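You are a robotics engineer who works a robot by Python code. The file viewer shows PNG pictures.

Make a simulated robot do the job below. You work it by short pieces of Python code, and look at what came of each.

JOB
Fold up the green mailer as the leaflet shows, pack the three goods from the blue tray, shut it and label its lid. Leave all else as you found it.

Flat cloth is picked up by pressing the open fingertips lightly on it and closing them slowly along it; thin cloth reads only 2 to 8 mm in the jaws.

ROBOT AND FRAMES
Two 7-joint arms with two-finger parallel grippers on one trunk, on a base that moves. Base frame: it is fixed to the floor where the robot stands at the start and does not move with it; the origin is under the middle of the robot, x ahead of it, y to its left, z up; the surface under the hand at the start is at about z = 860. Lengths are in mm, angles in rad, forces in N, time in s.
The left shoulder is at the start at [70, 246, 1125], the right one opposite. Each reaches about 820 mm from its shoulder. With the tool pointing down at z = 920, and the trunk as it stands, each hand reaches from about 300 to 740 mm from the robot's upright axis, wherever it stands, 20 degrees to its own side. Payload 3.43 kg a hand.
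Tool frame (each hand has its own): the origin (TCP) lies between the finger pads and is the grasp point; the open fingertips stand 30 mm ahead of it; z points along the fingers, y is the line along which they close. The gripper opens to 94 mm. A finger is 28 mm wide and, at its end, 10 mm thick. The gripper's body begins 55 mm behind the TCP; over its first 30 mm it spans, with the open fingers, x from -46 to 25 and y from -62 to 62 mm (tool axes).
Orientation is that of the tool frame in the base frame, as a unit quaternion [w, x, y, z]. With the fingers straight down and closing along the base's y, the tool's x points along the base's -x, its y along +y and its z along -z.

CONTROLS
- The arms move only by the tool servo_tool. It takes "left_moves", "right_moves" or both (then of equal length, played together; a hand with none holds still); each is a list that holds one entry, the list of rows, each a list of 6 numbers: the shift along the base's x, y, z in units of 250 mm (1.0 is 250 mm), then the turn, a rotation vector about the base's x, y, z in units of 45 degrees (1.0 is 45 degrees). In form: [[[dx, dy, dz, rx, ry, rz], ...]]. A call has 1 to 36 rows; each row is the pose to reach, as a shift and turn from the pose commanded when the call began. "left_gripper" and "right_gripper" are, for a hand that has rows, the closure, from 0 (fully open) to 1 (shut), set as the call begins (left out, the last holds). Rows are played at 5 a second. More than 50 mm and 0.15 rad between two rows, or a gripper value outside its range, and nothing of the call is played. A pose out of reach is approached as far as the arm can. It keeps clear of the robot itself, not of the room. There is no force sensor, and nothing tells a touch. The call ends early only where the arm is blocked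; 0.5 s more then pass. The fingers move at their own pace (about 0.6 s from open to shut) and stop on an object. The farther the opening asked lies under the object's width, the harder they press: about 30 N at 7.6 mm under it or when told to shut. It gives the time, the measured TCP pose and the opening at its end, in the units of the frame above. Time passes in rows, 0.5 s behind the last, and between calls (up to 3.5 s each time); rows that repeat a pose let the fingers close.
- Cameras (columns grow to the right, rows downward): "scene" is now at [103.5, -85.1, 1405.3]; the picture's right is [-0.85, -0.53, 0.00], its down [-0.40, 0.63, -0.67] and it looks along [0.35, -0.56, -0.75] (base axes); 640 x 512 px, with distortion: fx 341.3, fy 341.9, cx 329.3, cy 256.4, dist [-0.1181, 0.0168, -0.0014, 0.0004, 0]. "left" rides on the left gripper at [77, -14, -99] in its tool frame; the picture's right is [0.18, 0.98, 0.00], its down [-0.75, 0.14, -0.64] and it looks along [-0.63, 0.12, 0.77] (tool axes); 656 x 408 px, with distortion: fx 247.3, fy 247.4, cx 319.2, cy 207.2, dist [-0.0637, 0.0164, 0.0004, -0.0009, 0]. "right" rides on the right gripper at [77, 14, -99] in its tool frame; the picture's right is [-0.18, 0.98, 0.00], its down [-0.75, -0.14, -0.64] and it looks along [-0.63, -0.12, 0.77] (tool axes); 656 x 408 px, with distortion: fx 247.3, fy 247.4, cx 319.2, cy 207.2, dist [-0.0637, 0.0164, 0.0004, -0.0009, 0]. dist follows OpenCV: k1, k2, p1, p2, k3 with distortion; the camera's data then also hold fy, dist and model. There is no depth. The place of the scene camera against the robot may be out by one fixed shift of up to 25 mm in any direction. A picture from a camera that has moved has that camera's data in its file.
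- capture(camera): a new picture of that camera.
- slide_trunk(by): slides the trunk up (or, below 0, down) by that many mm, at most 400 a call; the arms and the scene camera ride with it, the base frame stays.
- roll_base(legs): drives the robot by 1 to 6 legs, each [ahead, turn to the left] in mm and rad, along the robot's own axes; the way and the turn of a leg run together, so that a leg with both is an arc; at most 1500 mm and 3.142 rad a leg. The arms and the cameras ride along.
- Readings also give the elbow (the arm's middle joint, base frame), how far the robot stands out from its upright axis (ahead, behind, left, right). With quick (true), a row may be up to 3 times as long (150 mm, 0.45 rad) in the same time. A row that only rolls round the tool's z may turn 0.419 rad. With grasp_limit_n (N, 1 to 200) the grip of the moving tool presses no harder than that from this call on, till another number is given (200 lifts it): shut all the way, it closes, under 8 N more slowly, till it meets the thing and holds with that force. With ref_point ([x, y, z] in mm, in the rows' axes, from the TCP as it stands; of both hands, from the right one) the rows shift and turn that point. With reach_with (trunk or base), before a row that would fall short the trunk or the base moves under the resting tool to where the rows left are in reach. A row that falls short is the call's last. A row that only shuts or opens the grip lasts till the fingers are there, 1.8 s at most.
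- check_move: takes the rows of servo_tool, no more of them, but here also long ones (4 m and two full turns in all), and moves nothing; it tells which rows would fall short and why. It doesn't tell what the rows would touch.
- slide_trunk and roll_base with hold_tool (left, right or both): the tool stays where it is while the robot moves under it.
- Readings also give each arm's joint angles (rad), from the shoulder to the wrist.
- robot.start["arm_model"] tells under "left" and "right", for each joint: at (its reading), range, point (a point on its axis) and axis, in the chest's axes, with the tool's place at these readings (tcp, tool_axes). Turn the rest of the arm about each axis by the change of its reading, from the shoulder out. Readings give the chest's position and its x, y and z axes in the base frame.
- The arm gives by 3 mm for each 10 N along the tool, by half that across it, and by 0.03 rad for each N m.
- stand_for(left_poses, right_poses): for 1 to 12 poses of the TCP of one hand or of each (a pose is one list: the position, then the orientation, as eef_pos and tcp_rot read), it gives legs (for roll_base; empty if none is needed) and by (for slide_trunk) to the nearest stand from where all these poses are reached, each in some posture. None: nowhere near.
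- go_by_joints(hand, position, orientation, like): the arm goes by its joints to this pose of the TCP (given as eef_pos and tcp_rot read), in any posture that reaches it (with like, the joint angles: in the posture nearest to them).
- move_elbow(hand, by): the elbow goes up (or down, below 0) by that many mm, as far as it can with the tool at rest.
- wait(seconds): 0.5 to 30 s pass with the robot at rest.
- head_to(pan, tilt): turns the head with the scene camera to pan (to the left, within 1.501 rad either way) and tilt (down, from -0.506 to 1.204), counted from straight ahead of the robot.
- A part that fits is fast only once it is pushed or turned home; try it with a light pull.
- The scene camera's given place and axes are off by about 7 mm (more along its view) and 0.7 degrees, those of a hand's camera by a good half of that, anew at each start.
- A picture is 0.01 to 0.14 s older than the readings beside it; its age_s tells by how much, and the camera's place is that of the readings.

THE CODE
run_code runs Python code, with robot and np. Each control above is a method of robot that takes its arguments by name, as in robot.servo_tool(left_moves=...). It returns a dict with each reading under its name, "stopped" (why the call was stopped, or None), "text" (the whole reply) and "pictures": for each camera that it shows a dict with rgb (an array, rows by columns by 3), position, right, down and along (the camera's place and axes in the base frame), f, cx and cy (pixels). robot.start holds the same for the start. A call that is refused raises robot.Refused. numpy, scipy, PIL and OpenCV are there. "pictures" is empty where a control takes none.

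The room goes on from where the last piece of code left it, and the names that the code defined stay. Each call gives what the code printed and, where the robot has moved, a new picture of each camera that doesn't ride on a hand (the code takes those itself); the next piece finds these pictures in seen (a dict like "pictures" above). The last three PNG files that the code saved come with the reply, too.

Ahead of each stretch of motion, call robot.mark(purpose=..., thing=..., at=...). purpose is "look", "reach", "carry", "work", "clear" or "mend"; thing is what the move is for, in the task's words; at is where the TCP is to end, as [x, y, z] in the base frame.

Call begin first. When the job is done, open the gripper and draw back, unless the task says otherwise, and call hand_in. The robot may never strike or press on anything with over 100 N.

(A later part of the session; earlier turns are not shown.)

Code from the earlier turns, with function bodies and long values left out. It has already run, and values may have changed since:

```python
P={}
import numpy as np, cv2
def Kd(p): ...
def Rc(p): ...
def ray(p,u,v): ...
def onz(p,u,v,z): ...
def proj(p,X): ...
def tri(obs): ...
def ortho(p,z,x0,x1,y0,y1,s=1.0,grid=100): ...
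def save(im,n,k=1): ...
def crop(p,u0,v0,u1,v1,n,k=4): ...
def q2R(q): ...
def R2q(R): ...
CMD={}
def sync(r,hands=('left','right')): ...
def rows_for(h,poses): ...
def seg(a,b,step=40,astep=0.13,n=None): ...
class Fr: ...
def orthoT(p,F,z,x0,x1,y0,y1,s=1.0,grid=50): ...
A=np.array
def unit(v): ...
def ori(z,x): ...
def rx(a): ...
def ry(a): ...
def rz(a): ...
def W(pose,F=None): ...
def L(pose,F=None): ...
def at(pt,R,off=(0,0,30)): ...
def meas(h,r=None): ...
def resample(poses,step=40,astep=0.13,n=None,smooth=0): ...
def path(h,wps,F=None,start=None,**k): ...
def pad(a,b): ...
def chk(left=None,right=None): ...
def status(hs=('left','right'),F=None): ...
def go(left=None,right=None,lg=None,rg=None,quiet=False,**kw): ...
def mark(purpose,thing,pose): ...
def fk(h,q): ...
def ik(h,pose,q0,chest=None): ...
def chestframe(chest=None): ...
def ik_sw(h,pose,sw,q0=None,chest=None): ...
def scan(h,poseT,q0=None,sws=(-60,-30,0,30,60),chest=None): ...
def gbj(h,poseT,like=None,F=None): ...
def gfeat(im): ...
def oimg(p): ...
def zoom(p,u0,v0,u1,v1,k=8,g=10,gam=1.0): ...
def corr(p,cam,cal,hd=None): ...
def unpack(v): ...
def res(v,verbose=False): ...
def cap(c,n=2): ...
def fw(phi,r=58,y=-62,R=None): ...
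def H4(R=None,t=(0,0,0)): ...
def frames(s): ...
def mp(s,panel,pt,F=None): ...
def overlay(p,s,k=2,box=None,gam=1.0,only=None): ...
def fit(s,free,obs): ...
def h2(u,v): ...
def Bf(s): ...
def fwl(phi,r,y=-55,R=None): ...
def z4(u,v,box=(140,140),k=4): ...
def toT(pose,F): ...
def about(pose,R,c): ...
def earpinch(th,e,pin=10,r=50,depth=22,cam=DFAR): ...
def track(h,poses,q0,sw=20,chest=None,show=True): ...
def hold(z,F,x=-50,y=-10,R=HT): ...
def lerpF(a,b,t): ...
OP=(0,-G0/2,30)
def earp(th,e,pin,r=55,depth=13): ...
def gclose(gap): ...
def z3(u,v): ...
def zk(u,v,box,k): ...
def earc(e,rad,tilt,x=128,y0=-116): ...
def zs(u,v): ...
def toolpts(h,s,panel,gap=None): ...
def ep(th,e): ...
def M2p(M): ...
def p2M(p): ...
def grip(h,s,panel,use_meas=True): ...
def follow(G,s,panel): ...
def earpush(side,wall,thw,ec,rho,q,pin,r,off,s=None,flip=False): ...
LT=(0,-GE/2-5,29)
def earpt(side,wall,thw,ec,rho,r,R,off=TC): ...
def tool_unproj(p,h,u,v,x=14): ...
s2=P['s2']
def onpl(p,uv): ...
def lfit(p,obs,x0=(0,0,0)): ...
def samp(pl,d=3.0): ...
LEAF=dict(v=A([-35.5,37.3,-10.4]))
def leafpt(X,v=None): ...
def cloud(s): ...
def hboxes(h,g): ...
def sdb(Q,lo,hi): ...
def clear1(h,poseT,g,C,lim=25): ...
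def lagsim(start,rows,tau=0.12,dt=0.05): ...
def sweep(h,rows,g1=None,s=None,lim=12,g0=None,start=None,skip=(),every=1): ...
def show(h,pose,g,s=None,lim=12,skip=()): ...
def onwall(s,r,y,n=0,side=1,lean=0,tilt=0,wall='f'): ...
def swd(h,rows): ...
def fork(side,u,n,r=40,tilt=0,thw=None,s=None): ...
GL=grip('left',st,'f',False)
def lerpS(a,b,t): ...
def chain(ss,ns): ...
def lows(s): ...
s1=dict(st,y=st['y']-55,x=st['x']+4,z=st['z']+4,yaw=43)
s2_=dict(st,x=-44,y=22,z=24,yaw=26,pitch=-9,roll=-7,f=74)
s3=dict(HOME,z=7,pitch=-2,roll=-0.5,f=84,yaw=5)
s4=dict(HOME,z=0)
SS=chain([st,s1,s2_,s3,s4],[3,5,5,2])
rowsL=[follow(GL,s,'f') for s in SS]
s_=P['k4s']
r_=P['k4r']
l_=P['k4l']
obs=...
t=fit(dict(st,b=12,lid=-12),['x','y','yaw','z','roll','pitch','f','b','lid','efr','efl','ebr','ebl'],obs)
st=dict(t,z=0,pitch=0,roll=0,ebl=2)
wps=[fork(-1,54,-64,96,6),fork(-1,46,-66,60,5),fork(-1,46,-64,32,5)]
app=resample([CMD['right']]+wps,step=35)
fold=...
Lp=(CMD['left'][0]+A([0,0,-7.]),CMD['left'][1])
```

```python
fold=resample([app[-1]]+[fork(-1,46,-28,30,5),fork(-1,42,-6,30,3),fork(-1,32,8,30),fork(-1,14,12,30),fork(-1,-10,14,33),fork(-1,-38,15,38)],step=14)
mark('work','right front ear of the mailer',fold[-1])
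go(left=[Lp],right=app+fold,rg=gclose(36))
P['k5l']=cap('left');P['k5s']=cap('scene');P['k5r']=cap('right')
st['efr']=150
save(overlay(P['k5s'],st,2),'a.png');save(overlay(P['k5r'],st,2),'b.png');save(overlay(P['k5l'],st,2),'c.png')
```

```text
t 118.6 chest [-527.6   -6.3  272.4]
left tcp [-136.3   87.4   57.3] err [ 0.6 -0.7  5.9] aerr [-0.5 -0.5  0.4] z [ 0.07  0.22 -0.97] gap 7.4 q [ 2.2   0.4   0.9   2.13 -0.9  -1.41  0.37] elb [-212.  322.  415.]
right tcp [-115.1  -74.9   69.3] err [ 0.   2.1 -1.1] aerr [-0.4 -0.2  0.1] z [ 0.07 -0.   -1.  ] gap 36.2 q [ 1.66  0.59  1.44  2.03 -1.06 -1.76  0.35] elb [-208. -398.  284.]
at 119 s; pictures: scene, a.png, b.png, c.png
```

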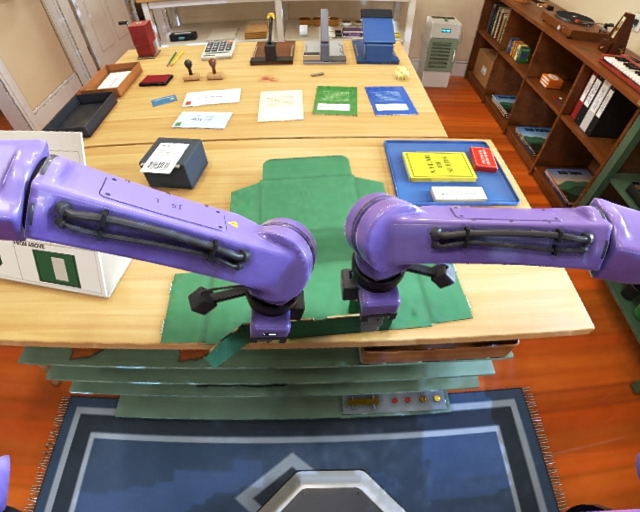

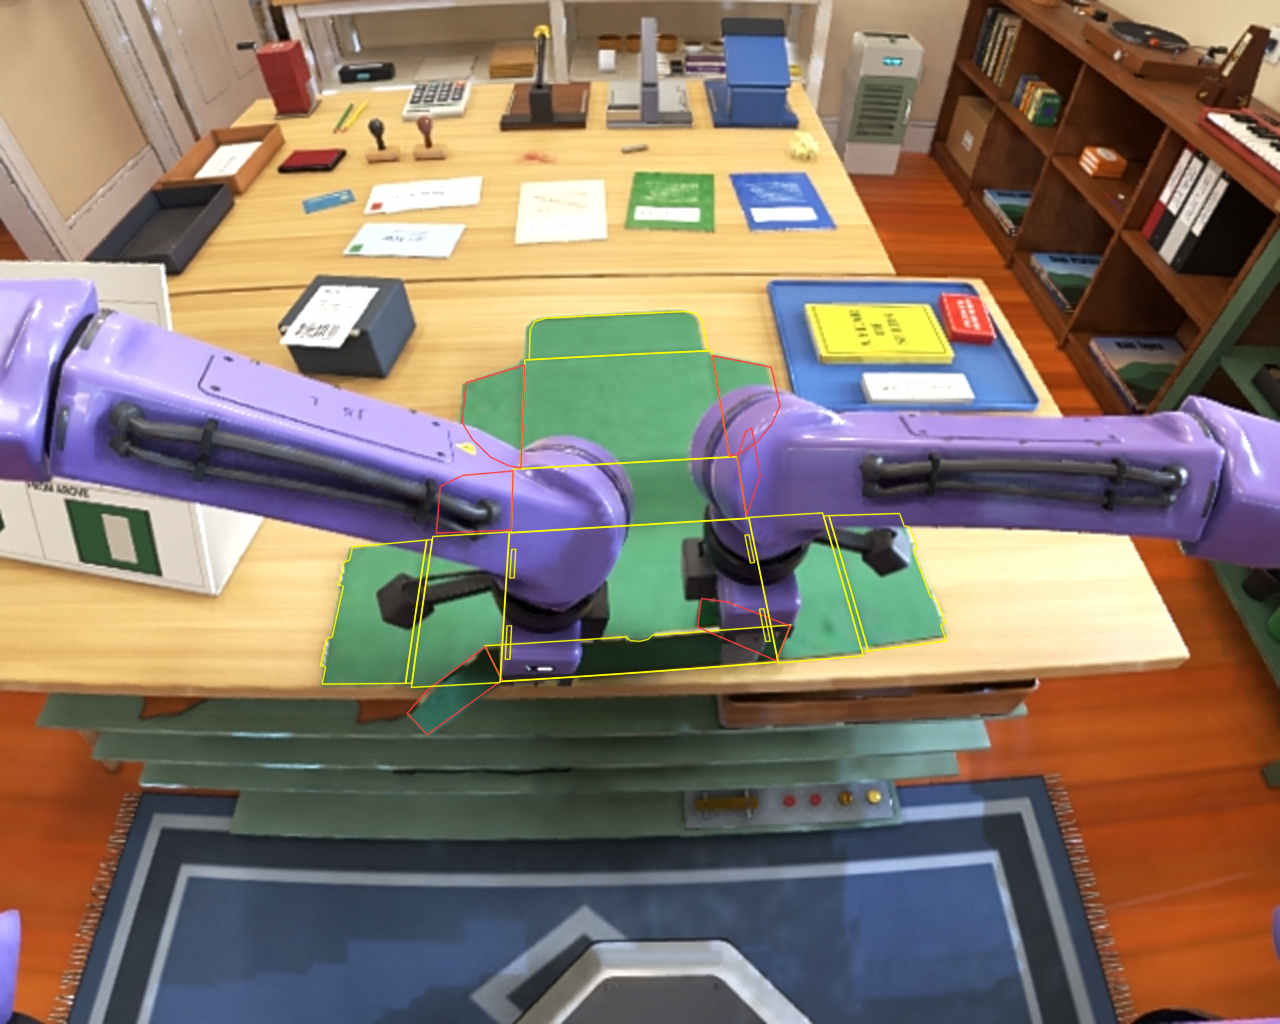

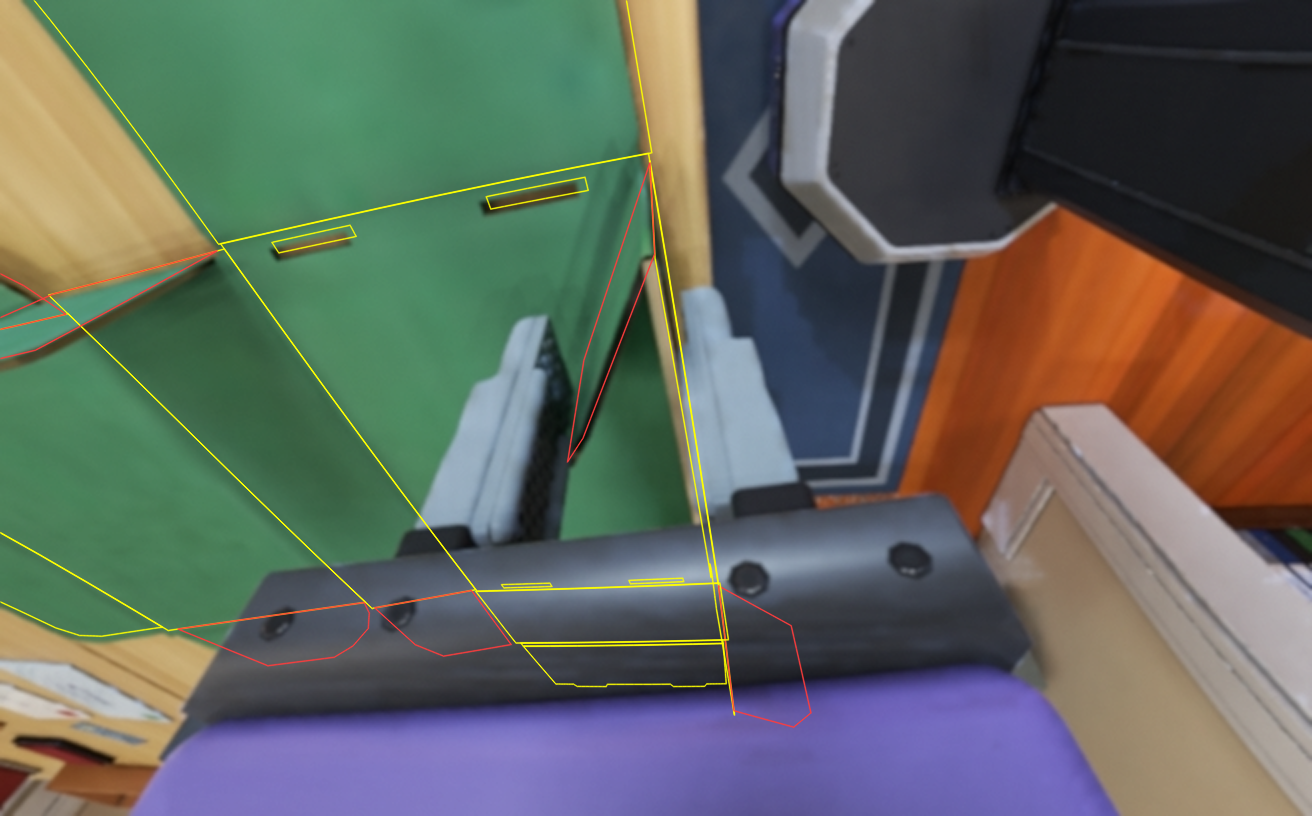

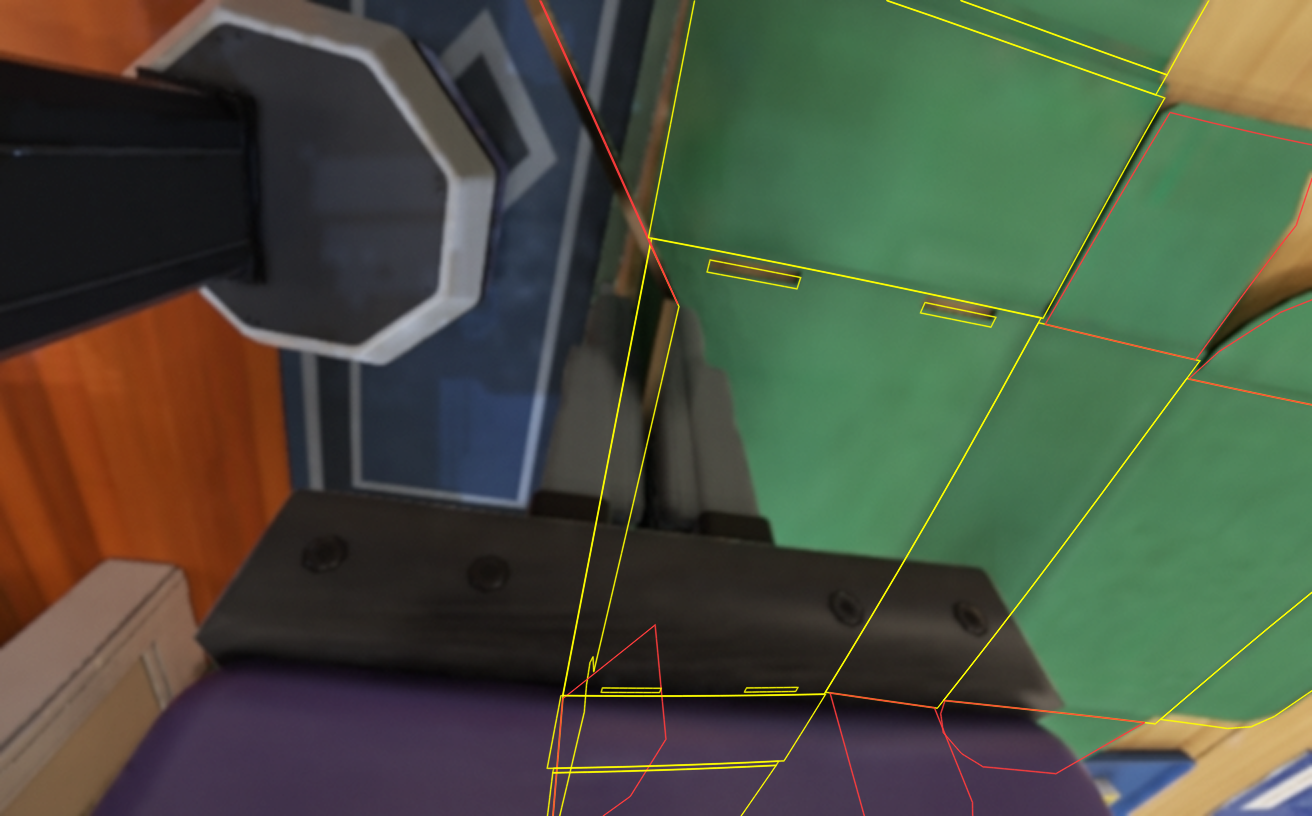

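```python
go(right=[fork(-1,-38,11,38)],rg=gclose(26),quiet=True)
rows=[fork(-1,-38,7,38)]*2+[fork(-1,-38,7,r) for r in (50,66,85,104)]
go(right=rows,rg=gclose(16))
st['efr']=90
P['k6s']=cap('scene');P['k6r']=cap('right')
save(overlay(P['k6s'],st,2),'a.png');save(overlay(P['k6r'],st,2),'b.png')
```

```text
t 121.8 chest [-527.4   -6.4  271.9]
left tcp [-135.7   87.4   58.1] err [ 1.2 -0.6  6.7] aerr [-0.4 -0.4  0.8] z [ 0.06  0.22 -0.97] gap 7.4 q [ 2.2   0.4   0.9   2.12 -0.9  -1.41  0.38] elb [-208.  323.  416.]
right tcp [-127.1  -78.   134.2] err [ 0.4 -0.4 -1.5] aerr [-0.2 -0.3 -0. ] z [ 0.07 -0.   -1.  ] gap 15.7 q [ 1.79  0.61  1.51  2.06 -0.86 -1.86  0.4 ] elb [-216. -403.  321.]
at 122 s; pictures: scene, a.png, b.png
```

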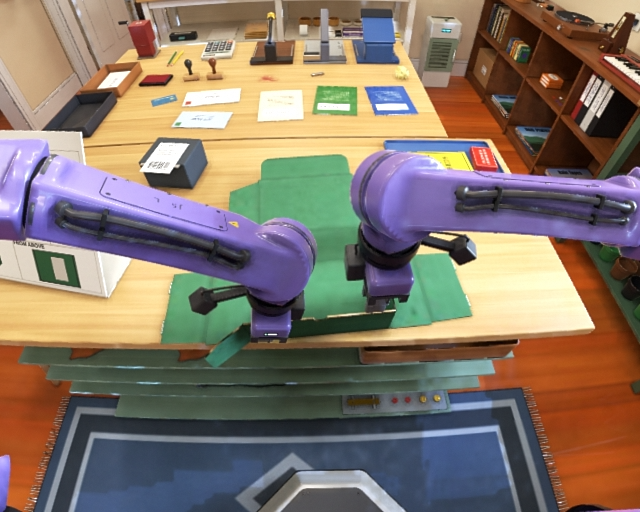

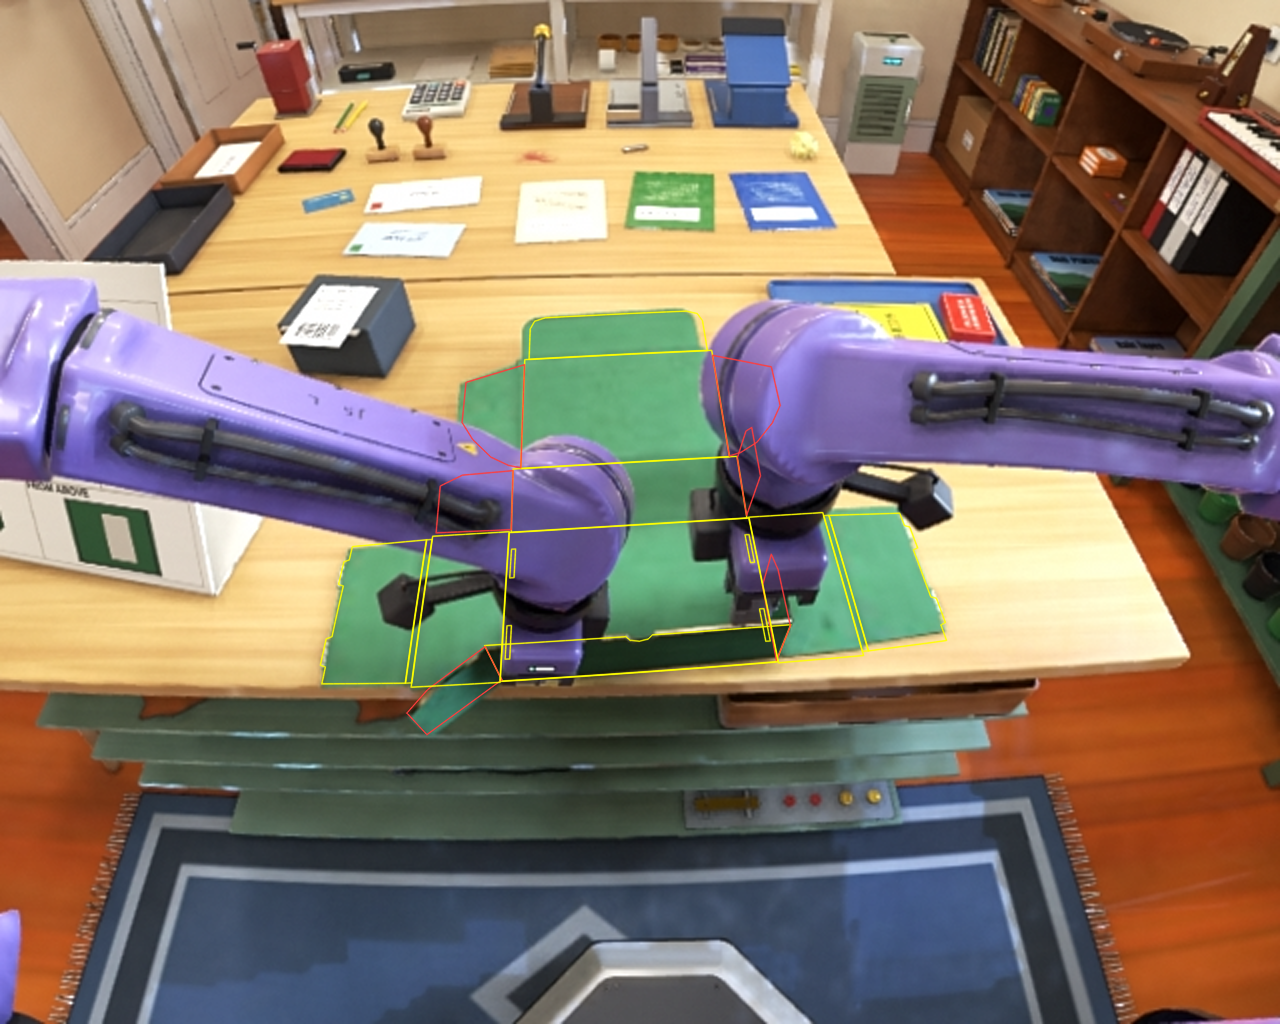

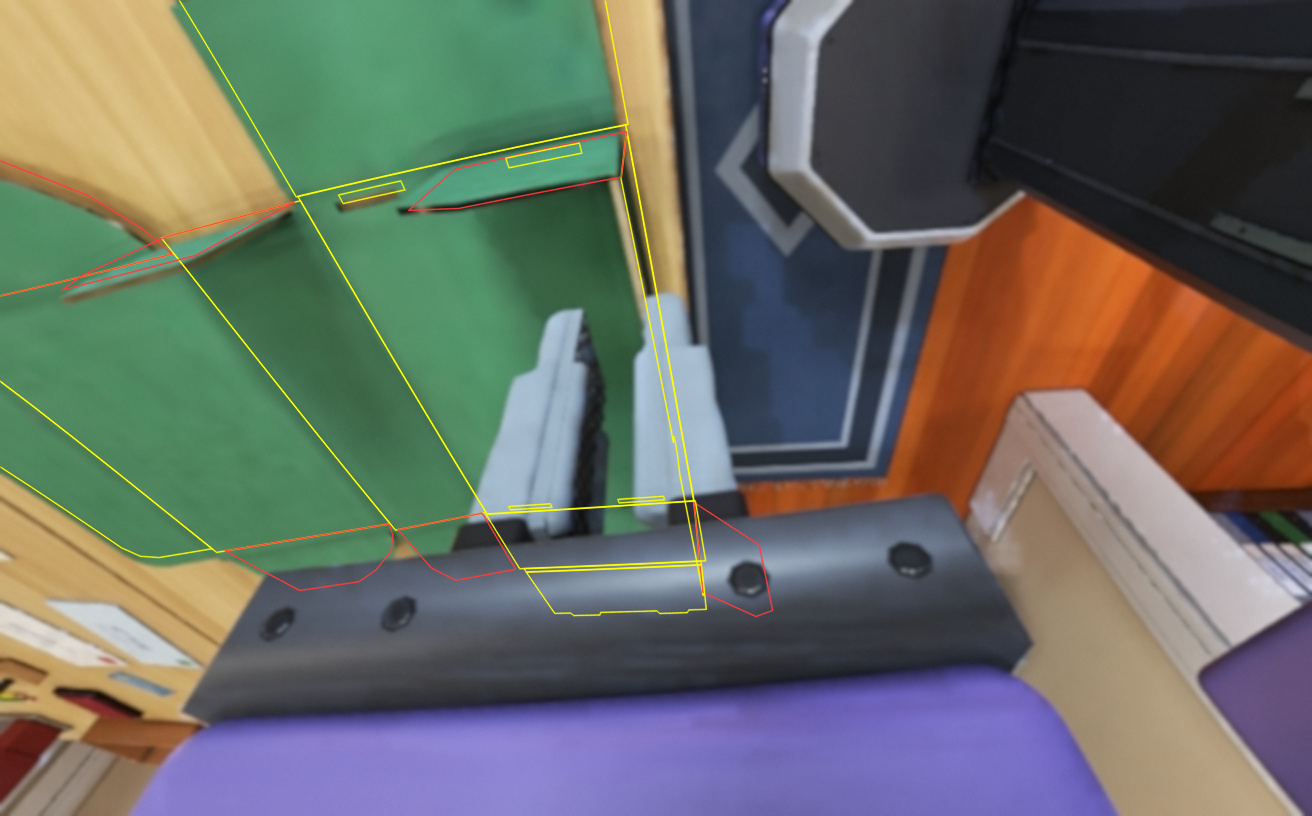

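```python
r_=P['k6r'];s_=P['k6s']
obs=[(r_,'base',(42,-113.7),h2(368,203)),(r_,'sr',(80,-76),h2(172,7)),(r_,'f',(-74,-117),h2(613,180)),(r_,'efr',(-57,-74),h2(399,210)),(r_,'ebr',(57,-74),h2(64,301)),
(s_,'il',(-73,74),h2(323,684)),(s_,'il',(73,74),h2(351,546)),(s_,'ir',(73,-74),h2(897,508)),(s_,'f',(-74,-117),h2(791,622)),(s_,'efl',(-57,74),h2(409,714))]
st=fit(st,['x','y','yaw','f','efr','efl','ebr'],obs)
B=Bf(st)
RX=ori([0,0,-1],[0,-1,0])
def holdR(x,y,z): return W(at([x,y,z],RX),B)
hR=[holdR(-30,-72,104),holdR(-13,-70,88),holdR(-16,-70,45),holdR(-18.3,-70,12),holdR(-18.3,-70,-7)]
rowsR=resample([CMD['right']]+hR[:4],step=28)+[holdR(-18.3,-70,2),hR[4]]
sweep('right',rowsR,94,lim=15); chk(right=rowsR)
```

```text
{'x': -47.6, 'y': 6.4, 'yaw': 3.0, 'f': 85.0, 'efr': 88.1, 'efl': -36.7, 'ebr': 88.2} res [-0.8 -2.2 -0.7 -0.7  0.1  0.9 -0.1  0.1 -0.1  0.1 -1.4  0.6 -1.   0.8
 -1.   0.2 -1.  -0.1 -1.   0.7]
right 8 rows: f+/table -6.8[11.0], f-/table -6.8[11.0], f+/base -4.3[11.0], f-/base -4.3[11.0], f+/f 1.6[11.0], body/f 5.5[11.0]
every row is in reach
at 122 s; pictures: scene
```

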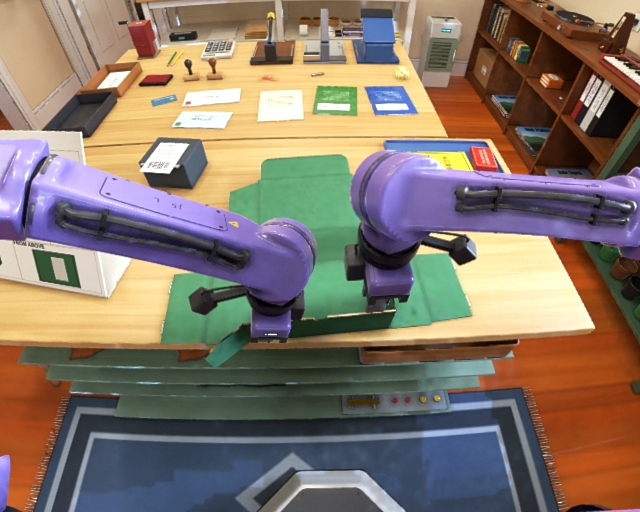

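```python
mark('reach','mailer base, to hold it',rowsR[-1])
go(right=rowsR,rg=0.0)
P['k7r']=cap('right')
save(overlay(P['k7r'],st,2),'b.png')
# plan: left lets go and gets behind the left front ear
c=CMD['left']; m=meas('left')
up=onwall(st,128,100,-6,lean=4,tilt=4)
wps=[fork(1,20,-60,100,12),fork(1,30,-70,70,12),fork(1,30,-70,34,12)]
u1=(m[0]+m[1].apply([0,0,-22]),m[1]); u2=(m[0]+m[1].apply([0,0,-60]),m[1])
app=[u1]+resample([u1,u2,up]+wps,step=26)
fold=resample([app[-1]]+[fork(1,44,-30,30,7),fork(1,42,-6,30,4),fork(1,32,8,30),fork(1,14,12,30),fork(1,-10,14,33),fork(1,-38,15,38)],step=14)
sweep('left',app,36,lim=15); sweep('left',fold,36,g0=36,start=app[-1],skip=('efl',),lim=15)
print(swd('left',app+fold)); chk(left=app+fold)
```

```text
t 123.9 chest [-528.6   -7.1  273.5]
left tcp [-136.4   87.    58.1] err [ 0.5 -1.1  6.7] aerr [-0.5 -0.7  0.7] z [ 0.07  0.22 -0.97] gap 7.4 q [ 2.2   0.4   0.9   2.12 -0.92 -1.4   0.38] elb [-207.  322.  416.]
right tcp [-62.9 -66.3  32.7] err [-0.7 -1.9  9.7] aerr [ 0.2  0.  -0.1] z [-0.  0. -1.] gap 93.5 q [ 1.54  0.48  1.45  1.74 -1.08 -1.74  0.15] elb [-192. -368.  256.]
left 9 rows: f+/efl -1.2[12.0], f+/f 1.6[0.2], f-/f 4.7[0.2], f-/efl 11.9[0.2]
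left 11 rows: f-/f 3.0[14.0]
[362, 364, 356, 338, 321, 304, 292, 287, 290, 295, 300, 306, 313, 318, 321, 328, 335, 341, 347, 354]
every row is in reach
at 124 s; pictures: scene, b.png
```

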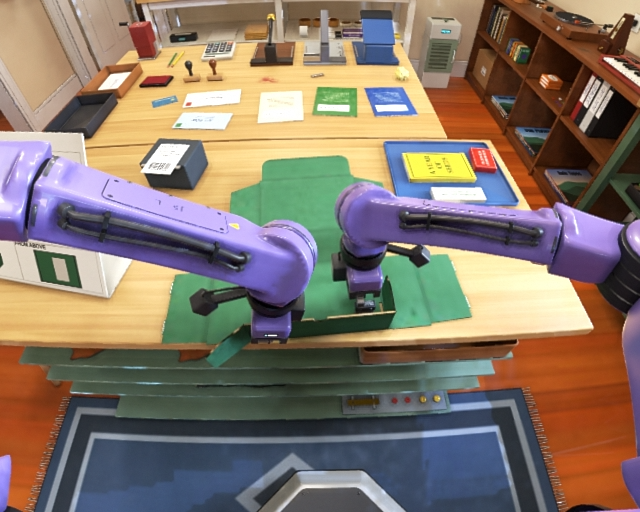

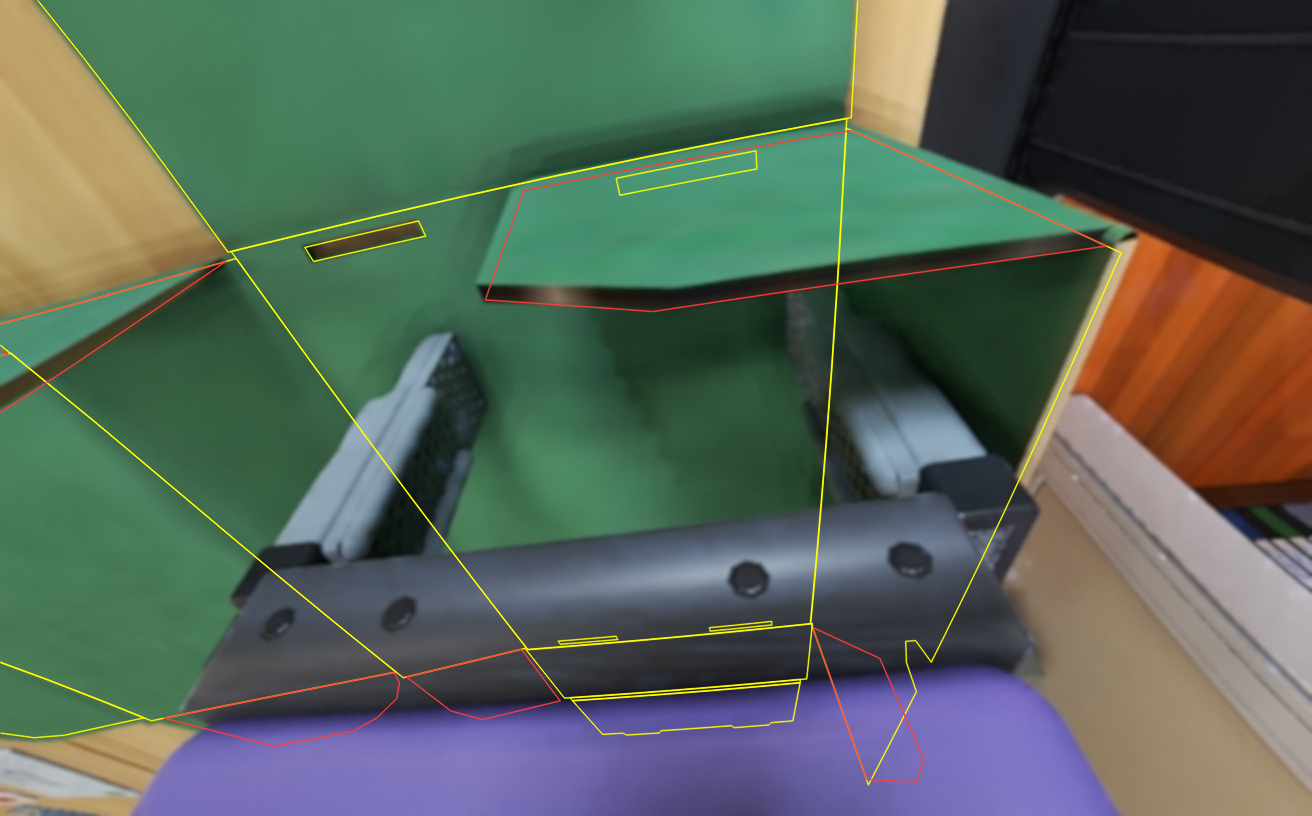

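```python
sw=dict(st,f=82)
wps=[fork(1,18,-68,100,13,s=sw),fork(1,26,-76,70,13,s=sw),fork(1,27,-75,34,12,s=sw)]
app=[u1]+resample([u1,u2,up]+wps,step=26)
sf=dict(st,f=86)
fold=resample([app[-1]]+[fork(1,44,-30,30,7,s=sw),fork(1,42,-6,30,4,s=sf),fork(1,32,8,30,s=sf),fork(1,14,12,30,s=sf),fork(1,-10,13,33,s=sf),fork(1,-38,14,38,s=sf)],step=14)
sweep('left',app,36,s=sw,lim=15); sweep('left',fold,36,s=sf,g0=36,start=app[-1],skip=('efl',),lim=15)
print(swd('left',app+fold)); chk(left=app+fold)
```

```text
left 10 rows: f-/f 0.8[0.2], f+/f 2.5[0.2], f+/efl 3.6[13.0], f-/efl 11.4[0.2]
left 12 rows: f-/f 4.0[15.0]
[362, 364, 359, 342, 322, 303, 283, 275, 273, 275, 280, 285, 291, 301, 315, 322, 326, 333, 338, 344, 350, 356]
every row is in reach
at 124 s; pictures: scene
```

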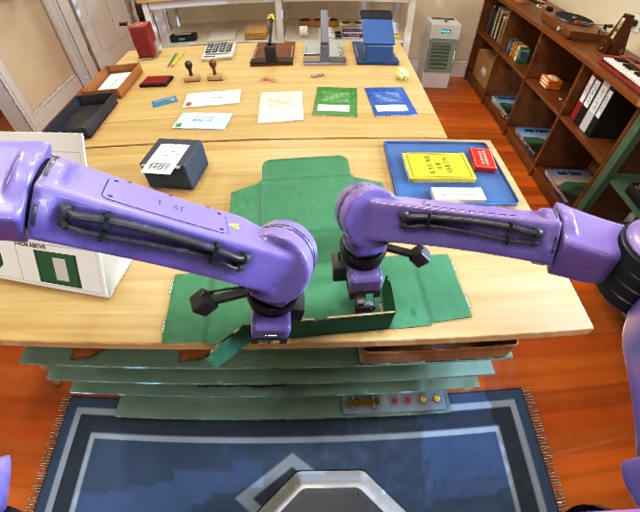

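```python
mark('reach','left front ear of the mailer',app[-1])
rows=[CMD['left'],u1]+resample([u1,u2,up,wps[0]],step=26)
go(left=rows,lg=gclose(36))
P['k8s']=cap('scene');P['k8r']=cap('right');P['k8l']=cap('left')
save(overlay(P['k8s'],sw,2),'a.png');save(overlay(P['k8r'],sw,2),'b.png');save(overlay(P['k8l'],sw,2),'c.png')
```

```text
t 127.2 chest [-527.5   -6.6  273.4]
left tcp [-210.1  132.2  120. ] err [ 2.2 -0.6 -1. ] aerr [-0.2  0.1 -0.3] z [-0.09 -0.01 -1.  ] gap 36.0 q [ 2.39  0.87  0.92  2.42 -0.69 -1.48  0.22] elb [-285.  439.  401.]
right tcp [-62.9 -66.3  32.7] err [-0.7 -1.9  9.7] aerr [ 0.2  0.  -0.1] z [-0.  0. -1.] gap 93.5 q [ 1.55  0.48  1.45  1.74 -1.08 -1.74  0.15] elb [-192. -368.  256.]
at 127 s; pictures: scene, a.png, b.png, c.png
```

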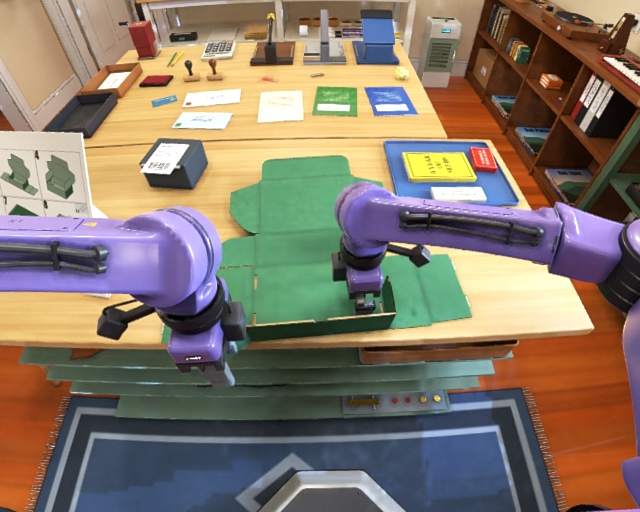

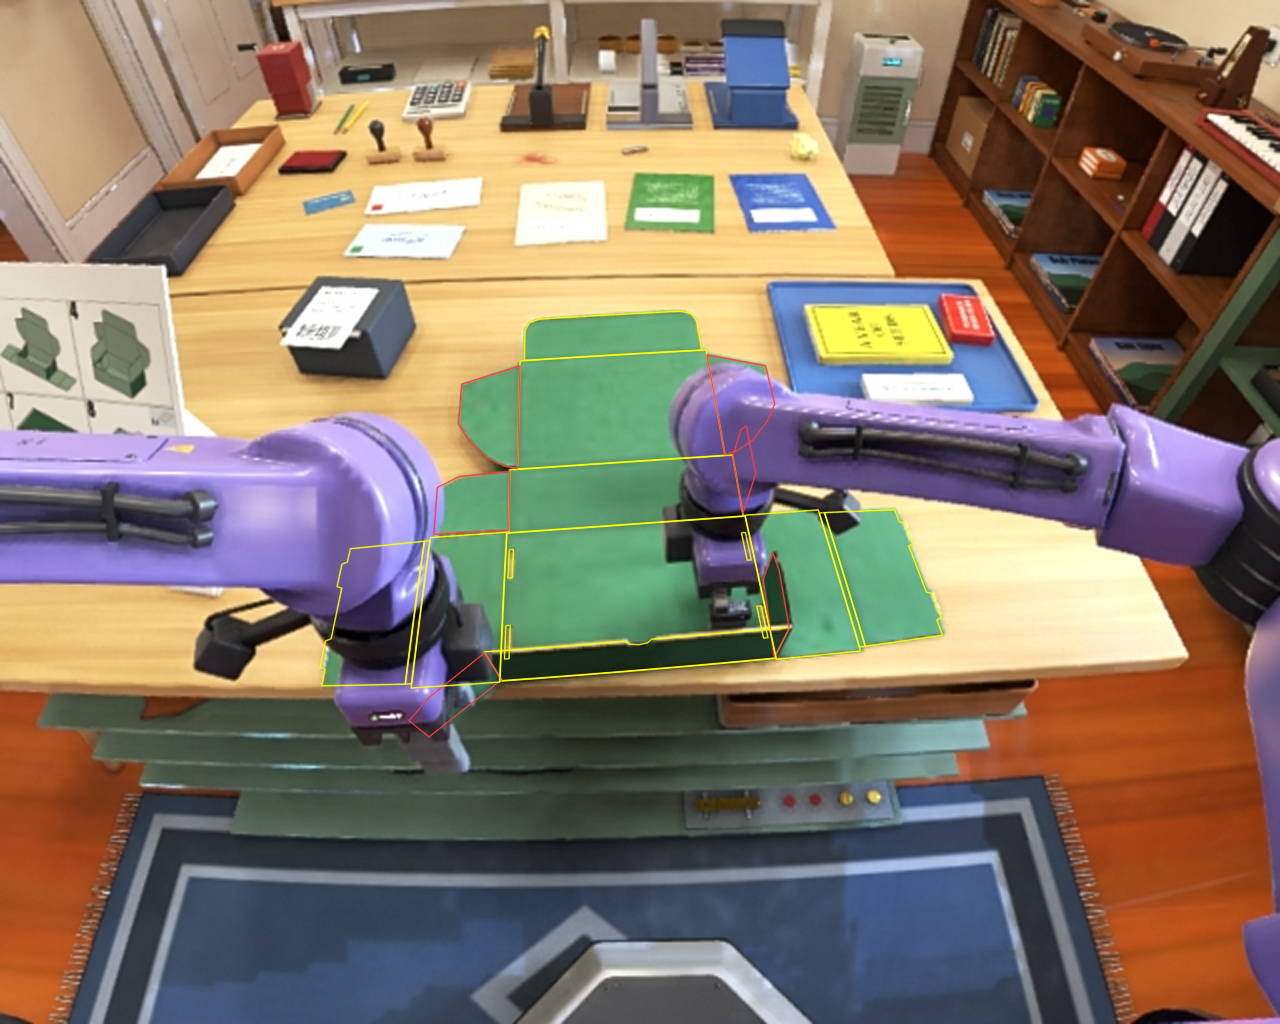

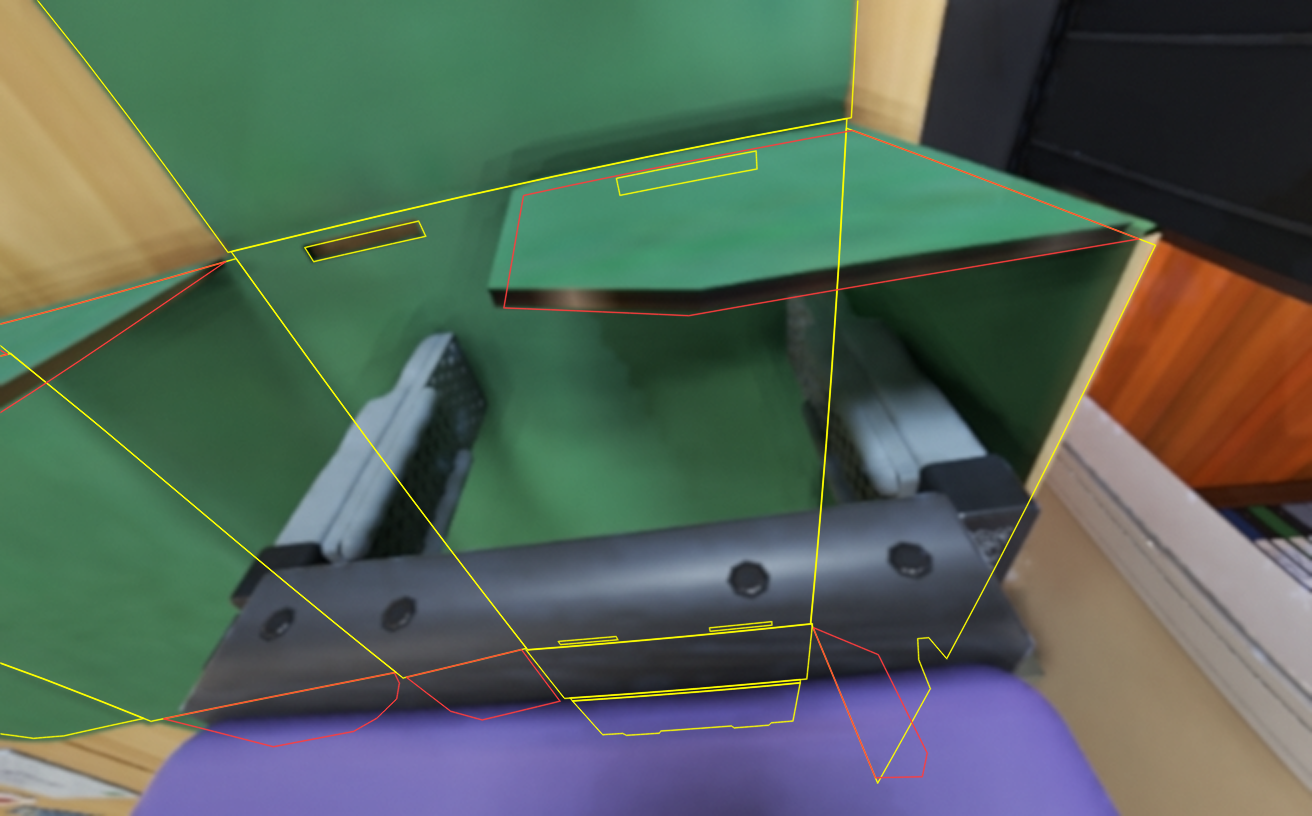

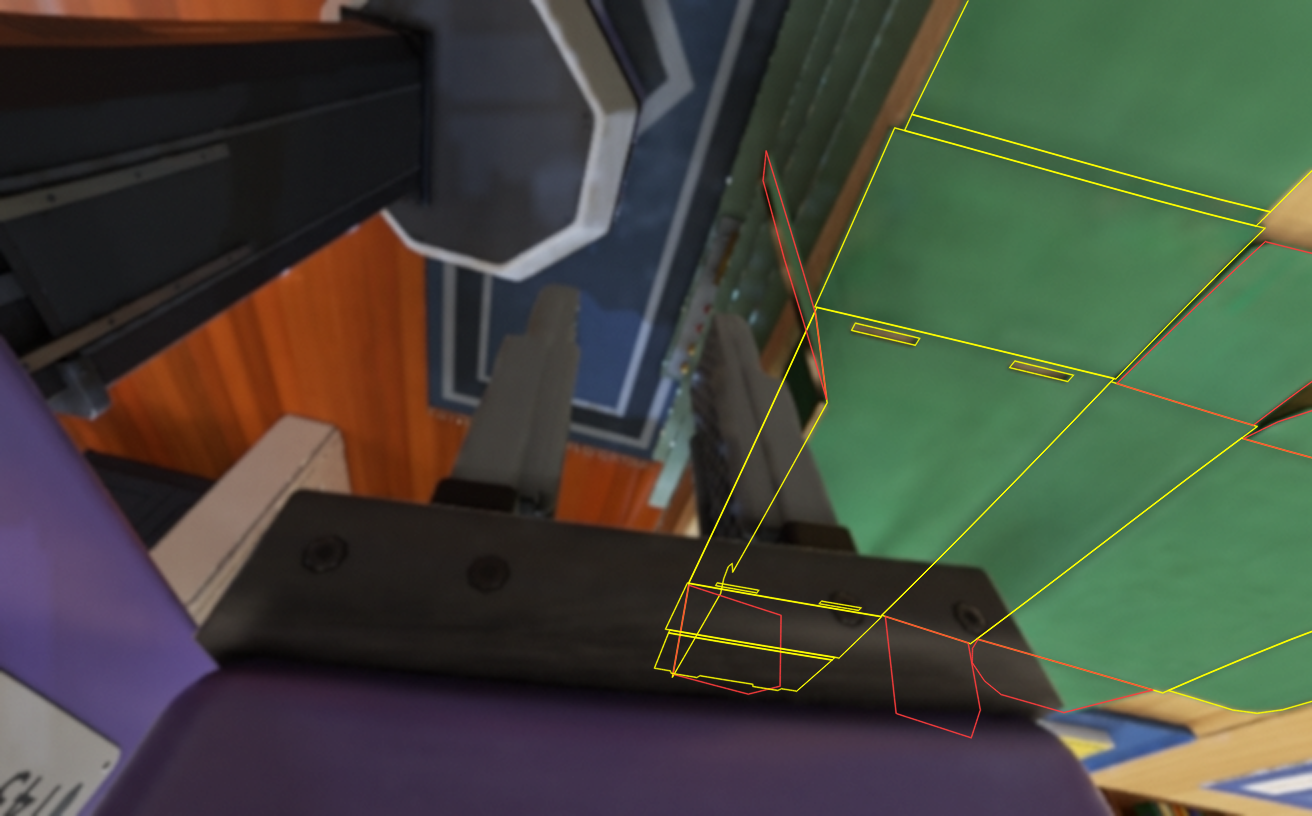

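```python
st['f']=82.5
app=resample([CMD['left']]+wps[1:],step=24)
mark('work','left front ear of the mailer',fold[-1])
go(left=app+fold)
st['efl']=150
P['k9r']=cap('right');P['k9l']=cap('left')
save(overlay(P['k9r'],dict(st,f=86),2),'b.png');save(overlay(P['k9l'],dict(st,f=86),2),'c.png')
```

```text
t 131.0 chest [-527.1   -6.4  273.7]
left tcp [-120.1   82.    70.6] err [1.3 0.4 0.3] aerr [-0.1 -0.1 -0.1] z [ 0.07  0.   -1.  ] gap 36.0 q [ 2.16  0.59  0.95  2.15 -0.99 -1.29  0.24] elb [-217.  373.  394.]
right tcp [-62.5 -66.5  32.7] err [-0.3 -2.   9.7] aerr [ 0.2 -0.1 -0.3] z [ 0.  0. -1.] gap 93.5 q [ 1.55  0.48  1.45  1.74 -1.08 -1.74  0.16] elb [-192. -372.  257.]
at 131 s; pictures: scene, b.png, c.png
```

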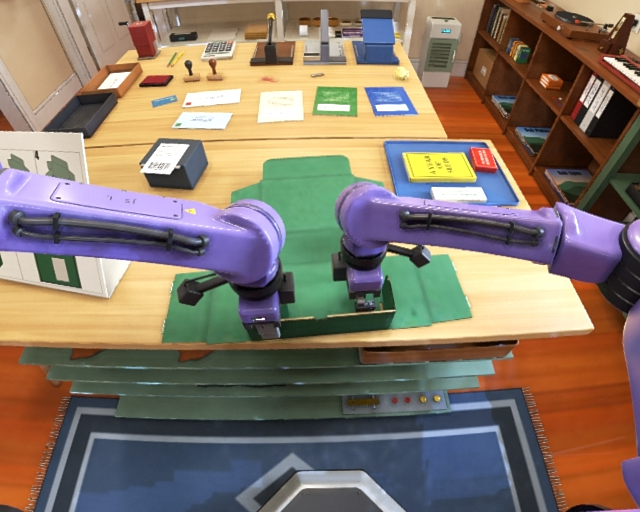

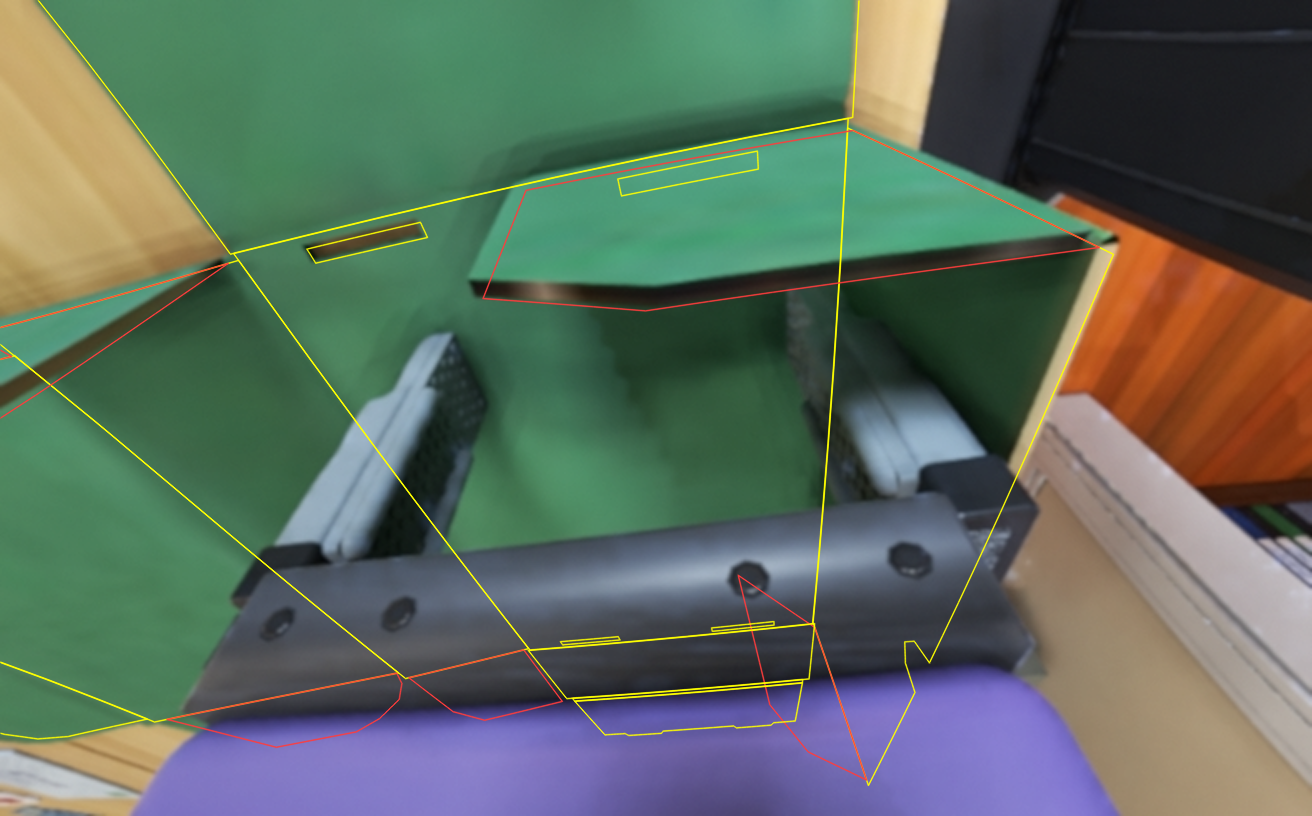

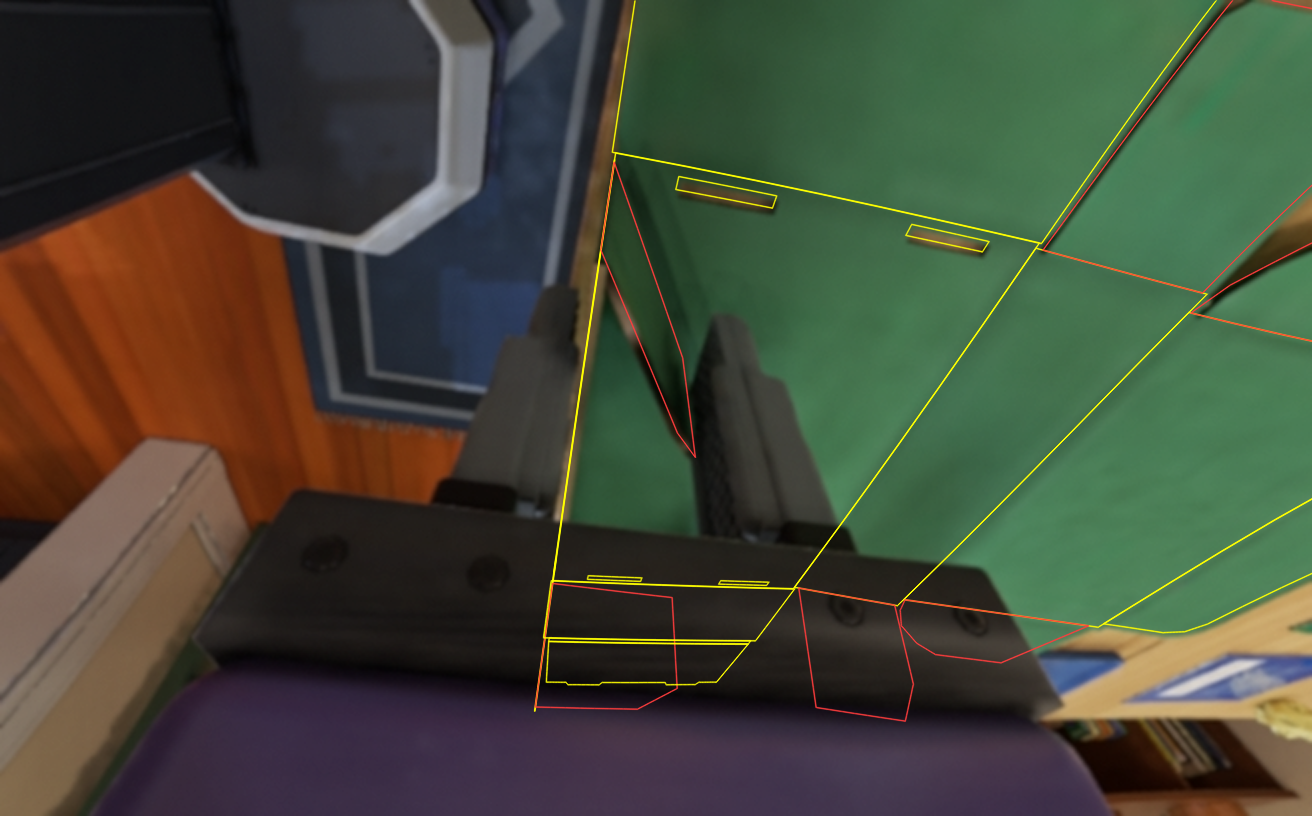

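```python
go(left=[fork(1,-38,9.5,38,s=sf)],lg=gclose(26),quiet=True)
rows=[fork(1,-38,5.5,38,s=sf)]*2+[fork(1,-38,5,r,s=sf) for r in (50,66,85,108)]
go(left=rows,lg=gclose(17))
st['efl']=88
P['k10s']=cap('scene');P['k10l']=cap('left')
save(overlay(P['k10l'],st,2),'c.png')
p0=A([28.5,353,1.]); p1=A([30.5,778,1.]); TR=A([178,353,266.]); nrm=unit(np.cross(p1-p0,TR-p0))
_lb=A([p0+(p1-p0)*a+(TR-p0)*b for a in np.linspace(0,1,54) for b in np.linspace(0,1,40)])
LFp=[onpl(s2,h2(*a)) for a in [(226,218),(288,538),(119,466),(212,463),(227,528),(135,530)]]; print(np.round(LFp))
v=lfit(P['k4s'],list(zip(LFp,[h2(*a) for a in [(163,265),(217,596),(64,498),(147,510),(160,578),(80,563)]])))
LEAF['v']=v; print([leafpt(X).round() for X in (p0,p1,TR)])
print(LT,OP)
```

```text
t 133.7 chest [-527.9   -5.6  273.2]
left tcp [-134.3   80.3  139.1] err [ 0.9 -0.5 -0.4] aerr [-0.1 -0.1 -0. ] z [ 0.07  0.   -1.  ] gap 16.5 q [ 2.31  0.63  1.03  2.17 -0.76 -1.43  0.24] elb [-247.  384.  425.]
right tcp [-61.6 -65.8  32.8] err [ 0.6 -1.3  9.8] aerr [ 0.2 -0.1 -0.5] z [ 0.  0. -1.] gap 93.4 q [ 1.55  0.48  1.45  1.74 -1.08 -1.74  0.16] elb [-196. -369.  260.]
[[179. 350. 267.]
 [ 29. 353.   1.]
 [ 70. 520.  73.]
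 [ 69. 416.  72.]
 [ 35. 417.  12.]
 [ 35. 524.  12.]]
[-34.5  28.  -10.8] [ 0.8 -1.2  0.4  1.2 -0.5 -0.2  0.1  0.6  0.3 -0.4 -1.5 -0.6]
[array([-44., 403.,   1.]), array([ 38., 820.,   1.]), array([103., 375., 266.])]
(0, -27.5, 29) (0, -20.0, 30)
at 134 s; pictures: scene, c.png
```

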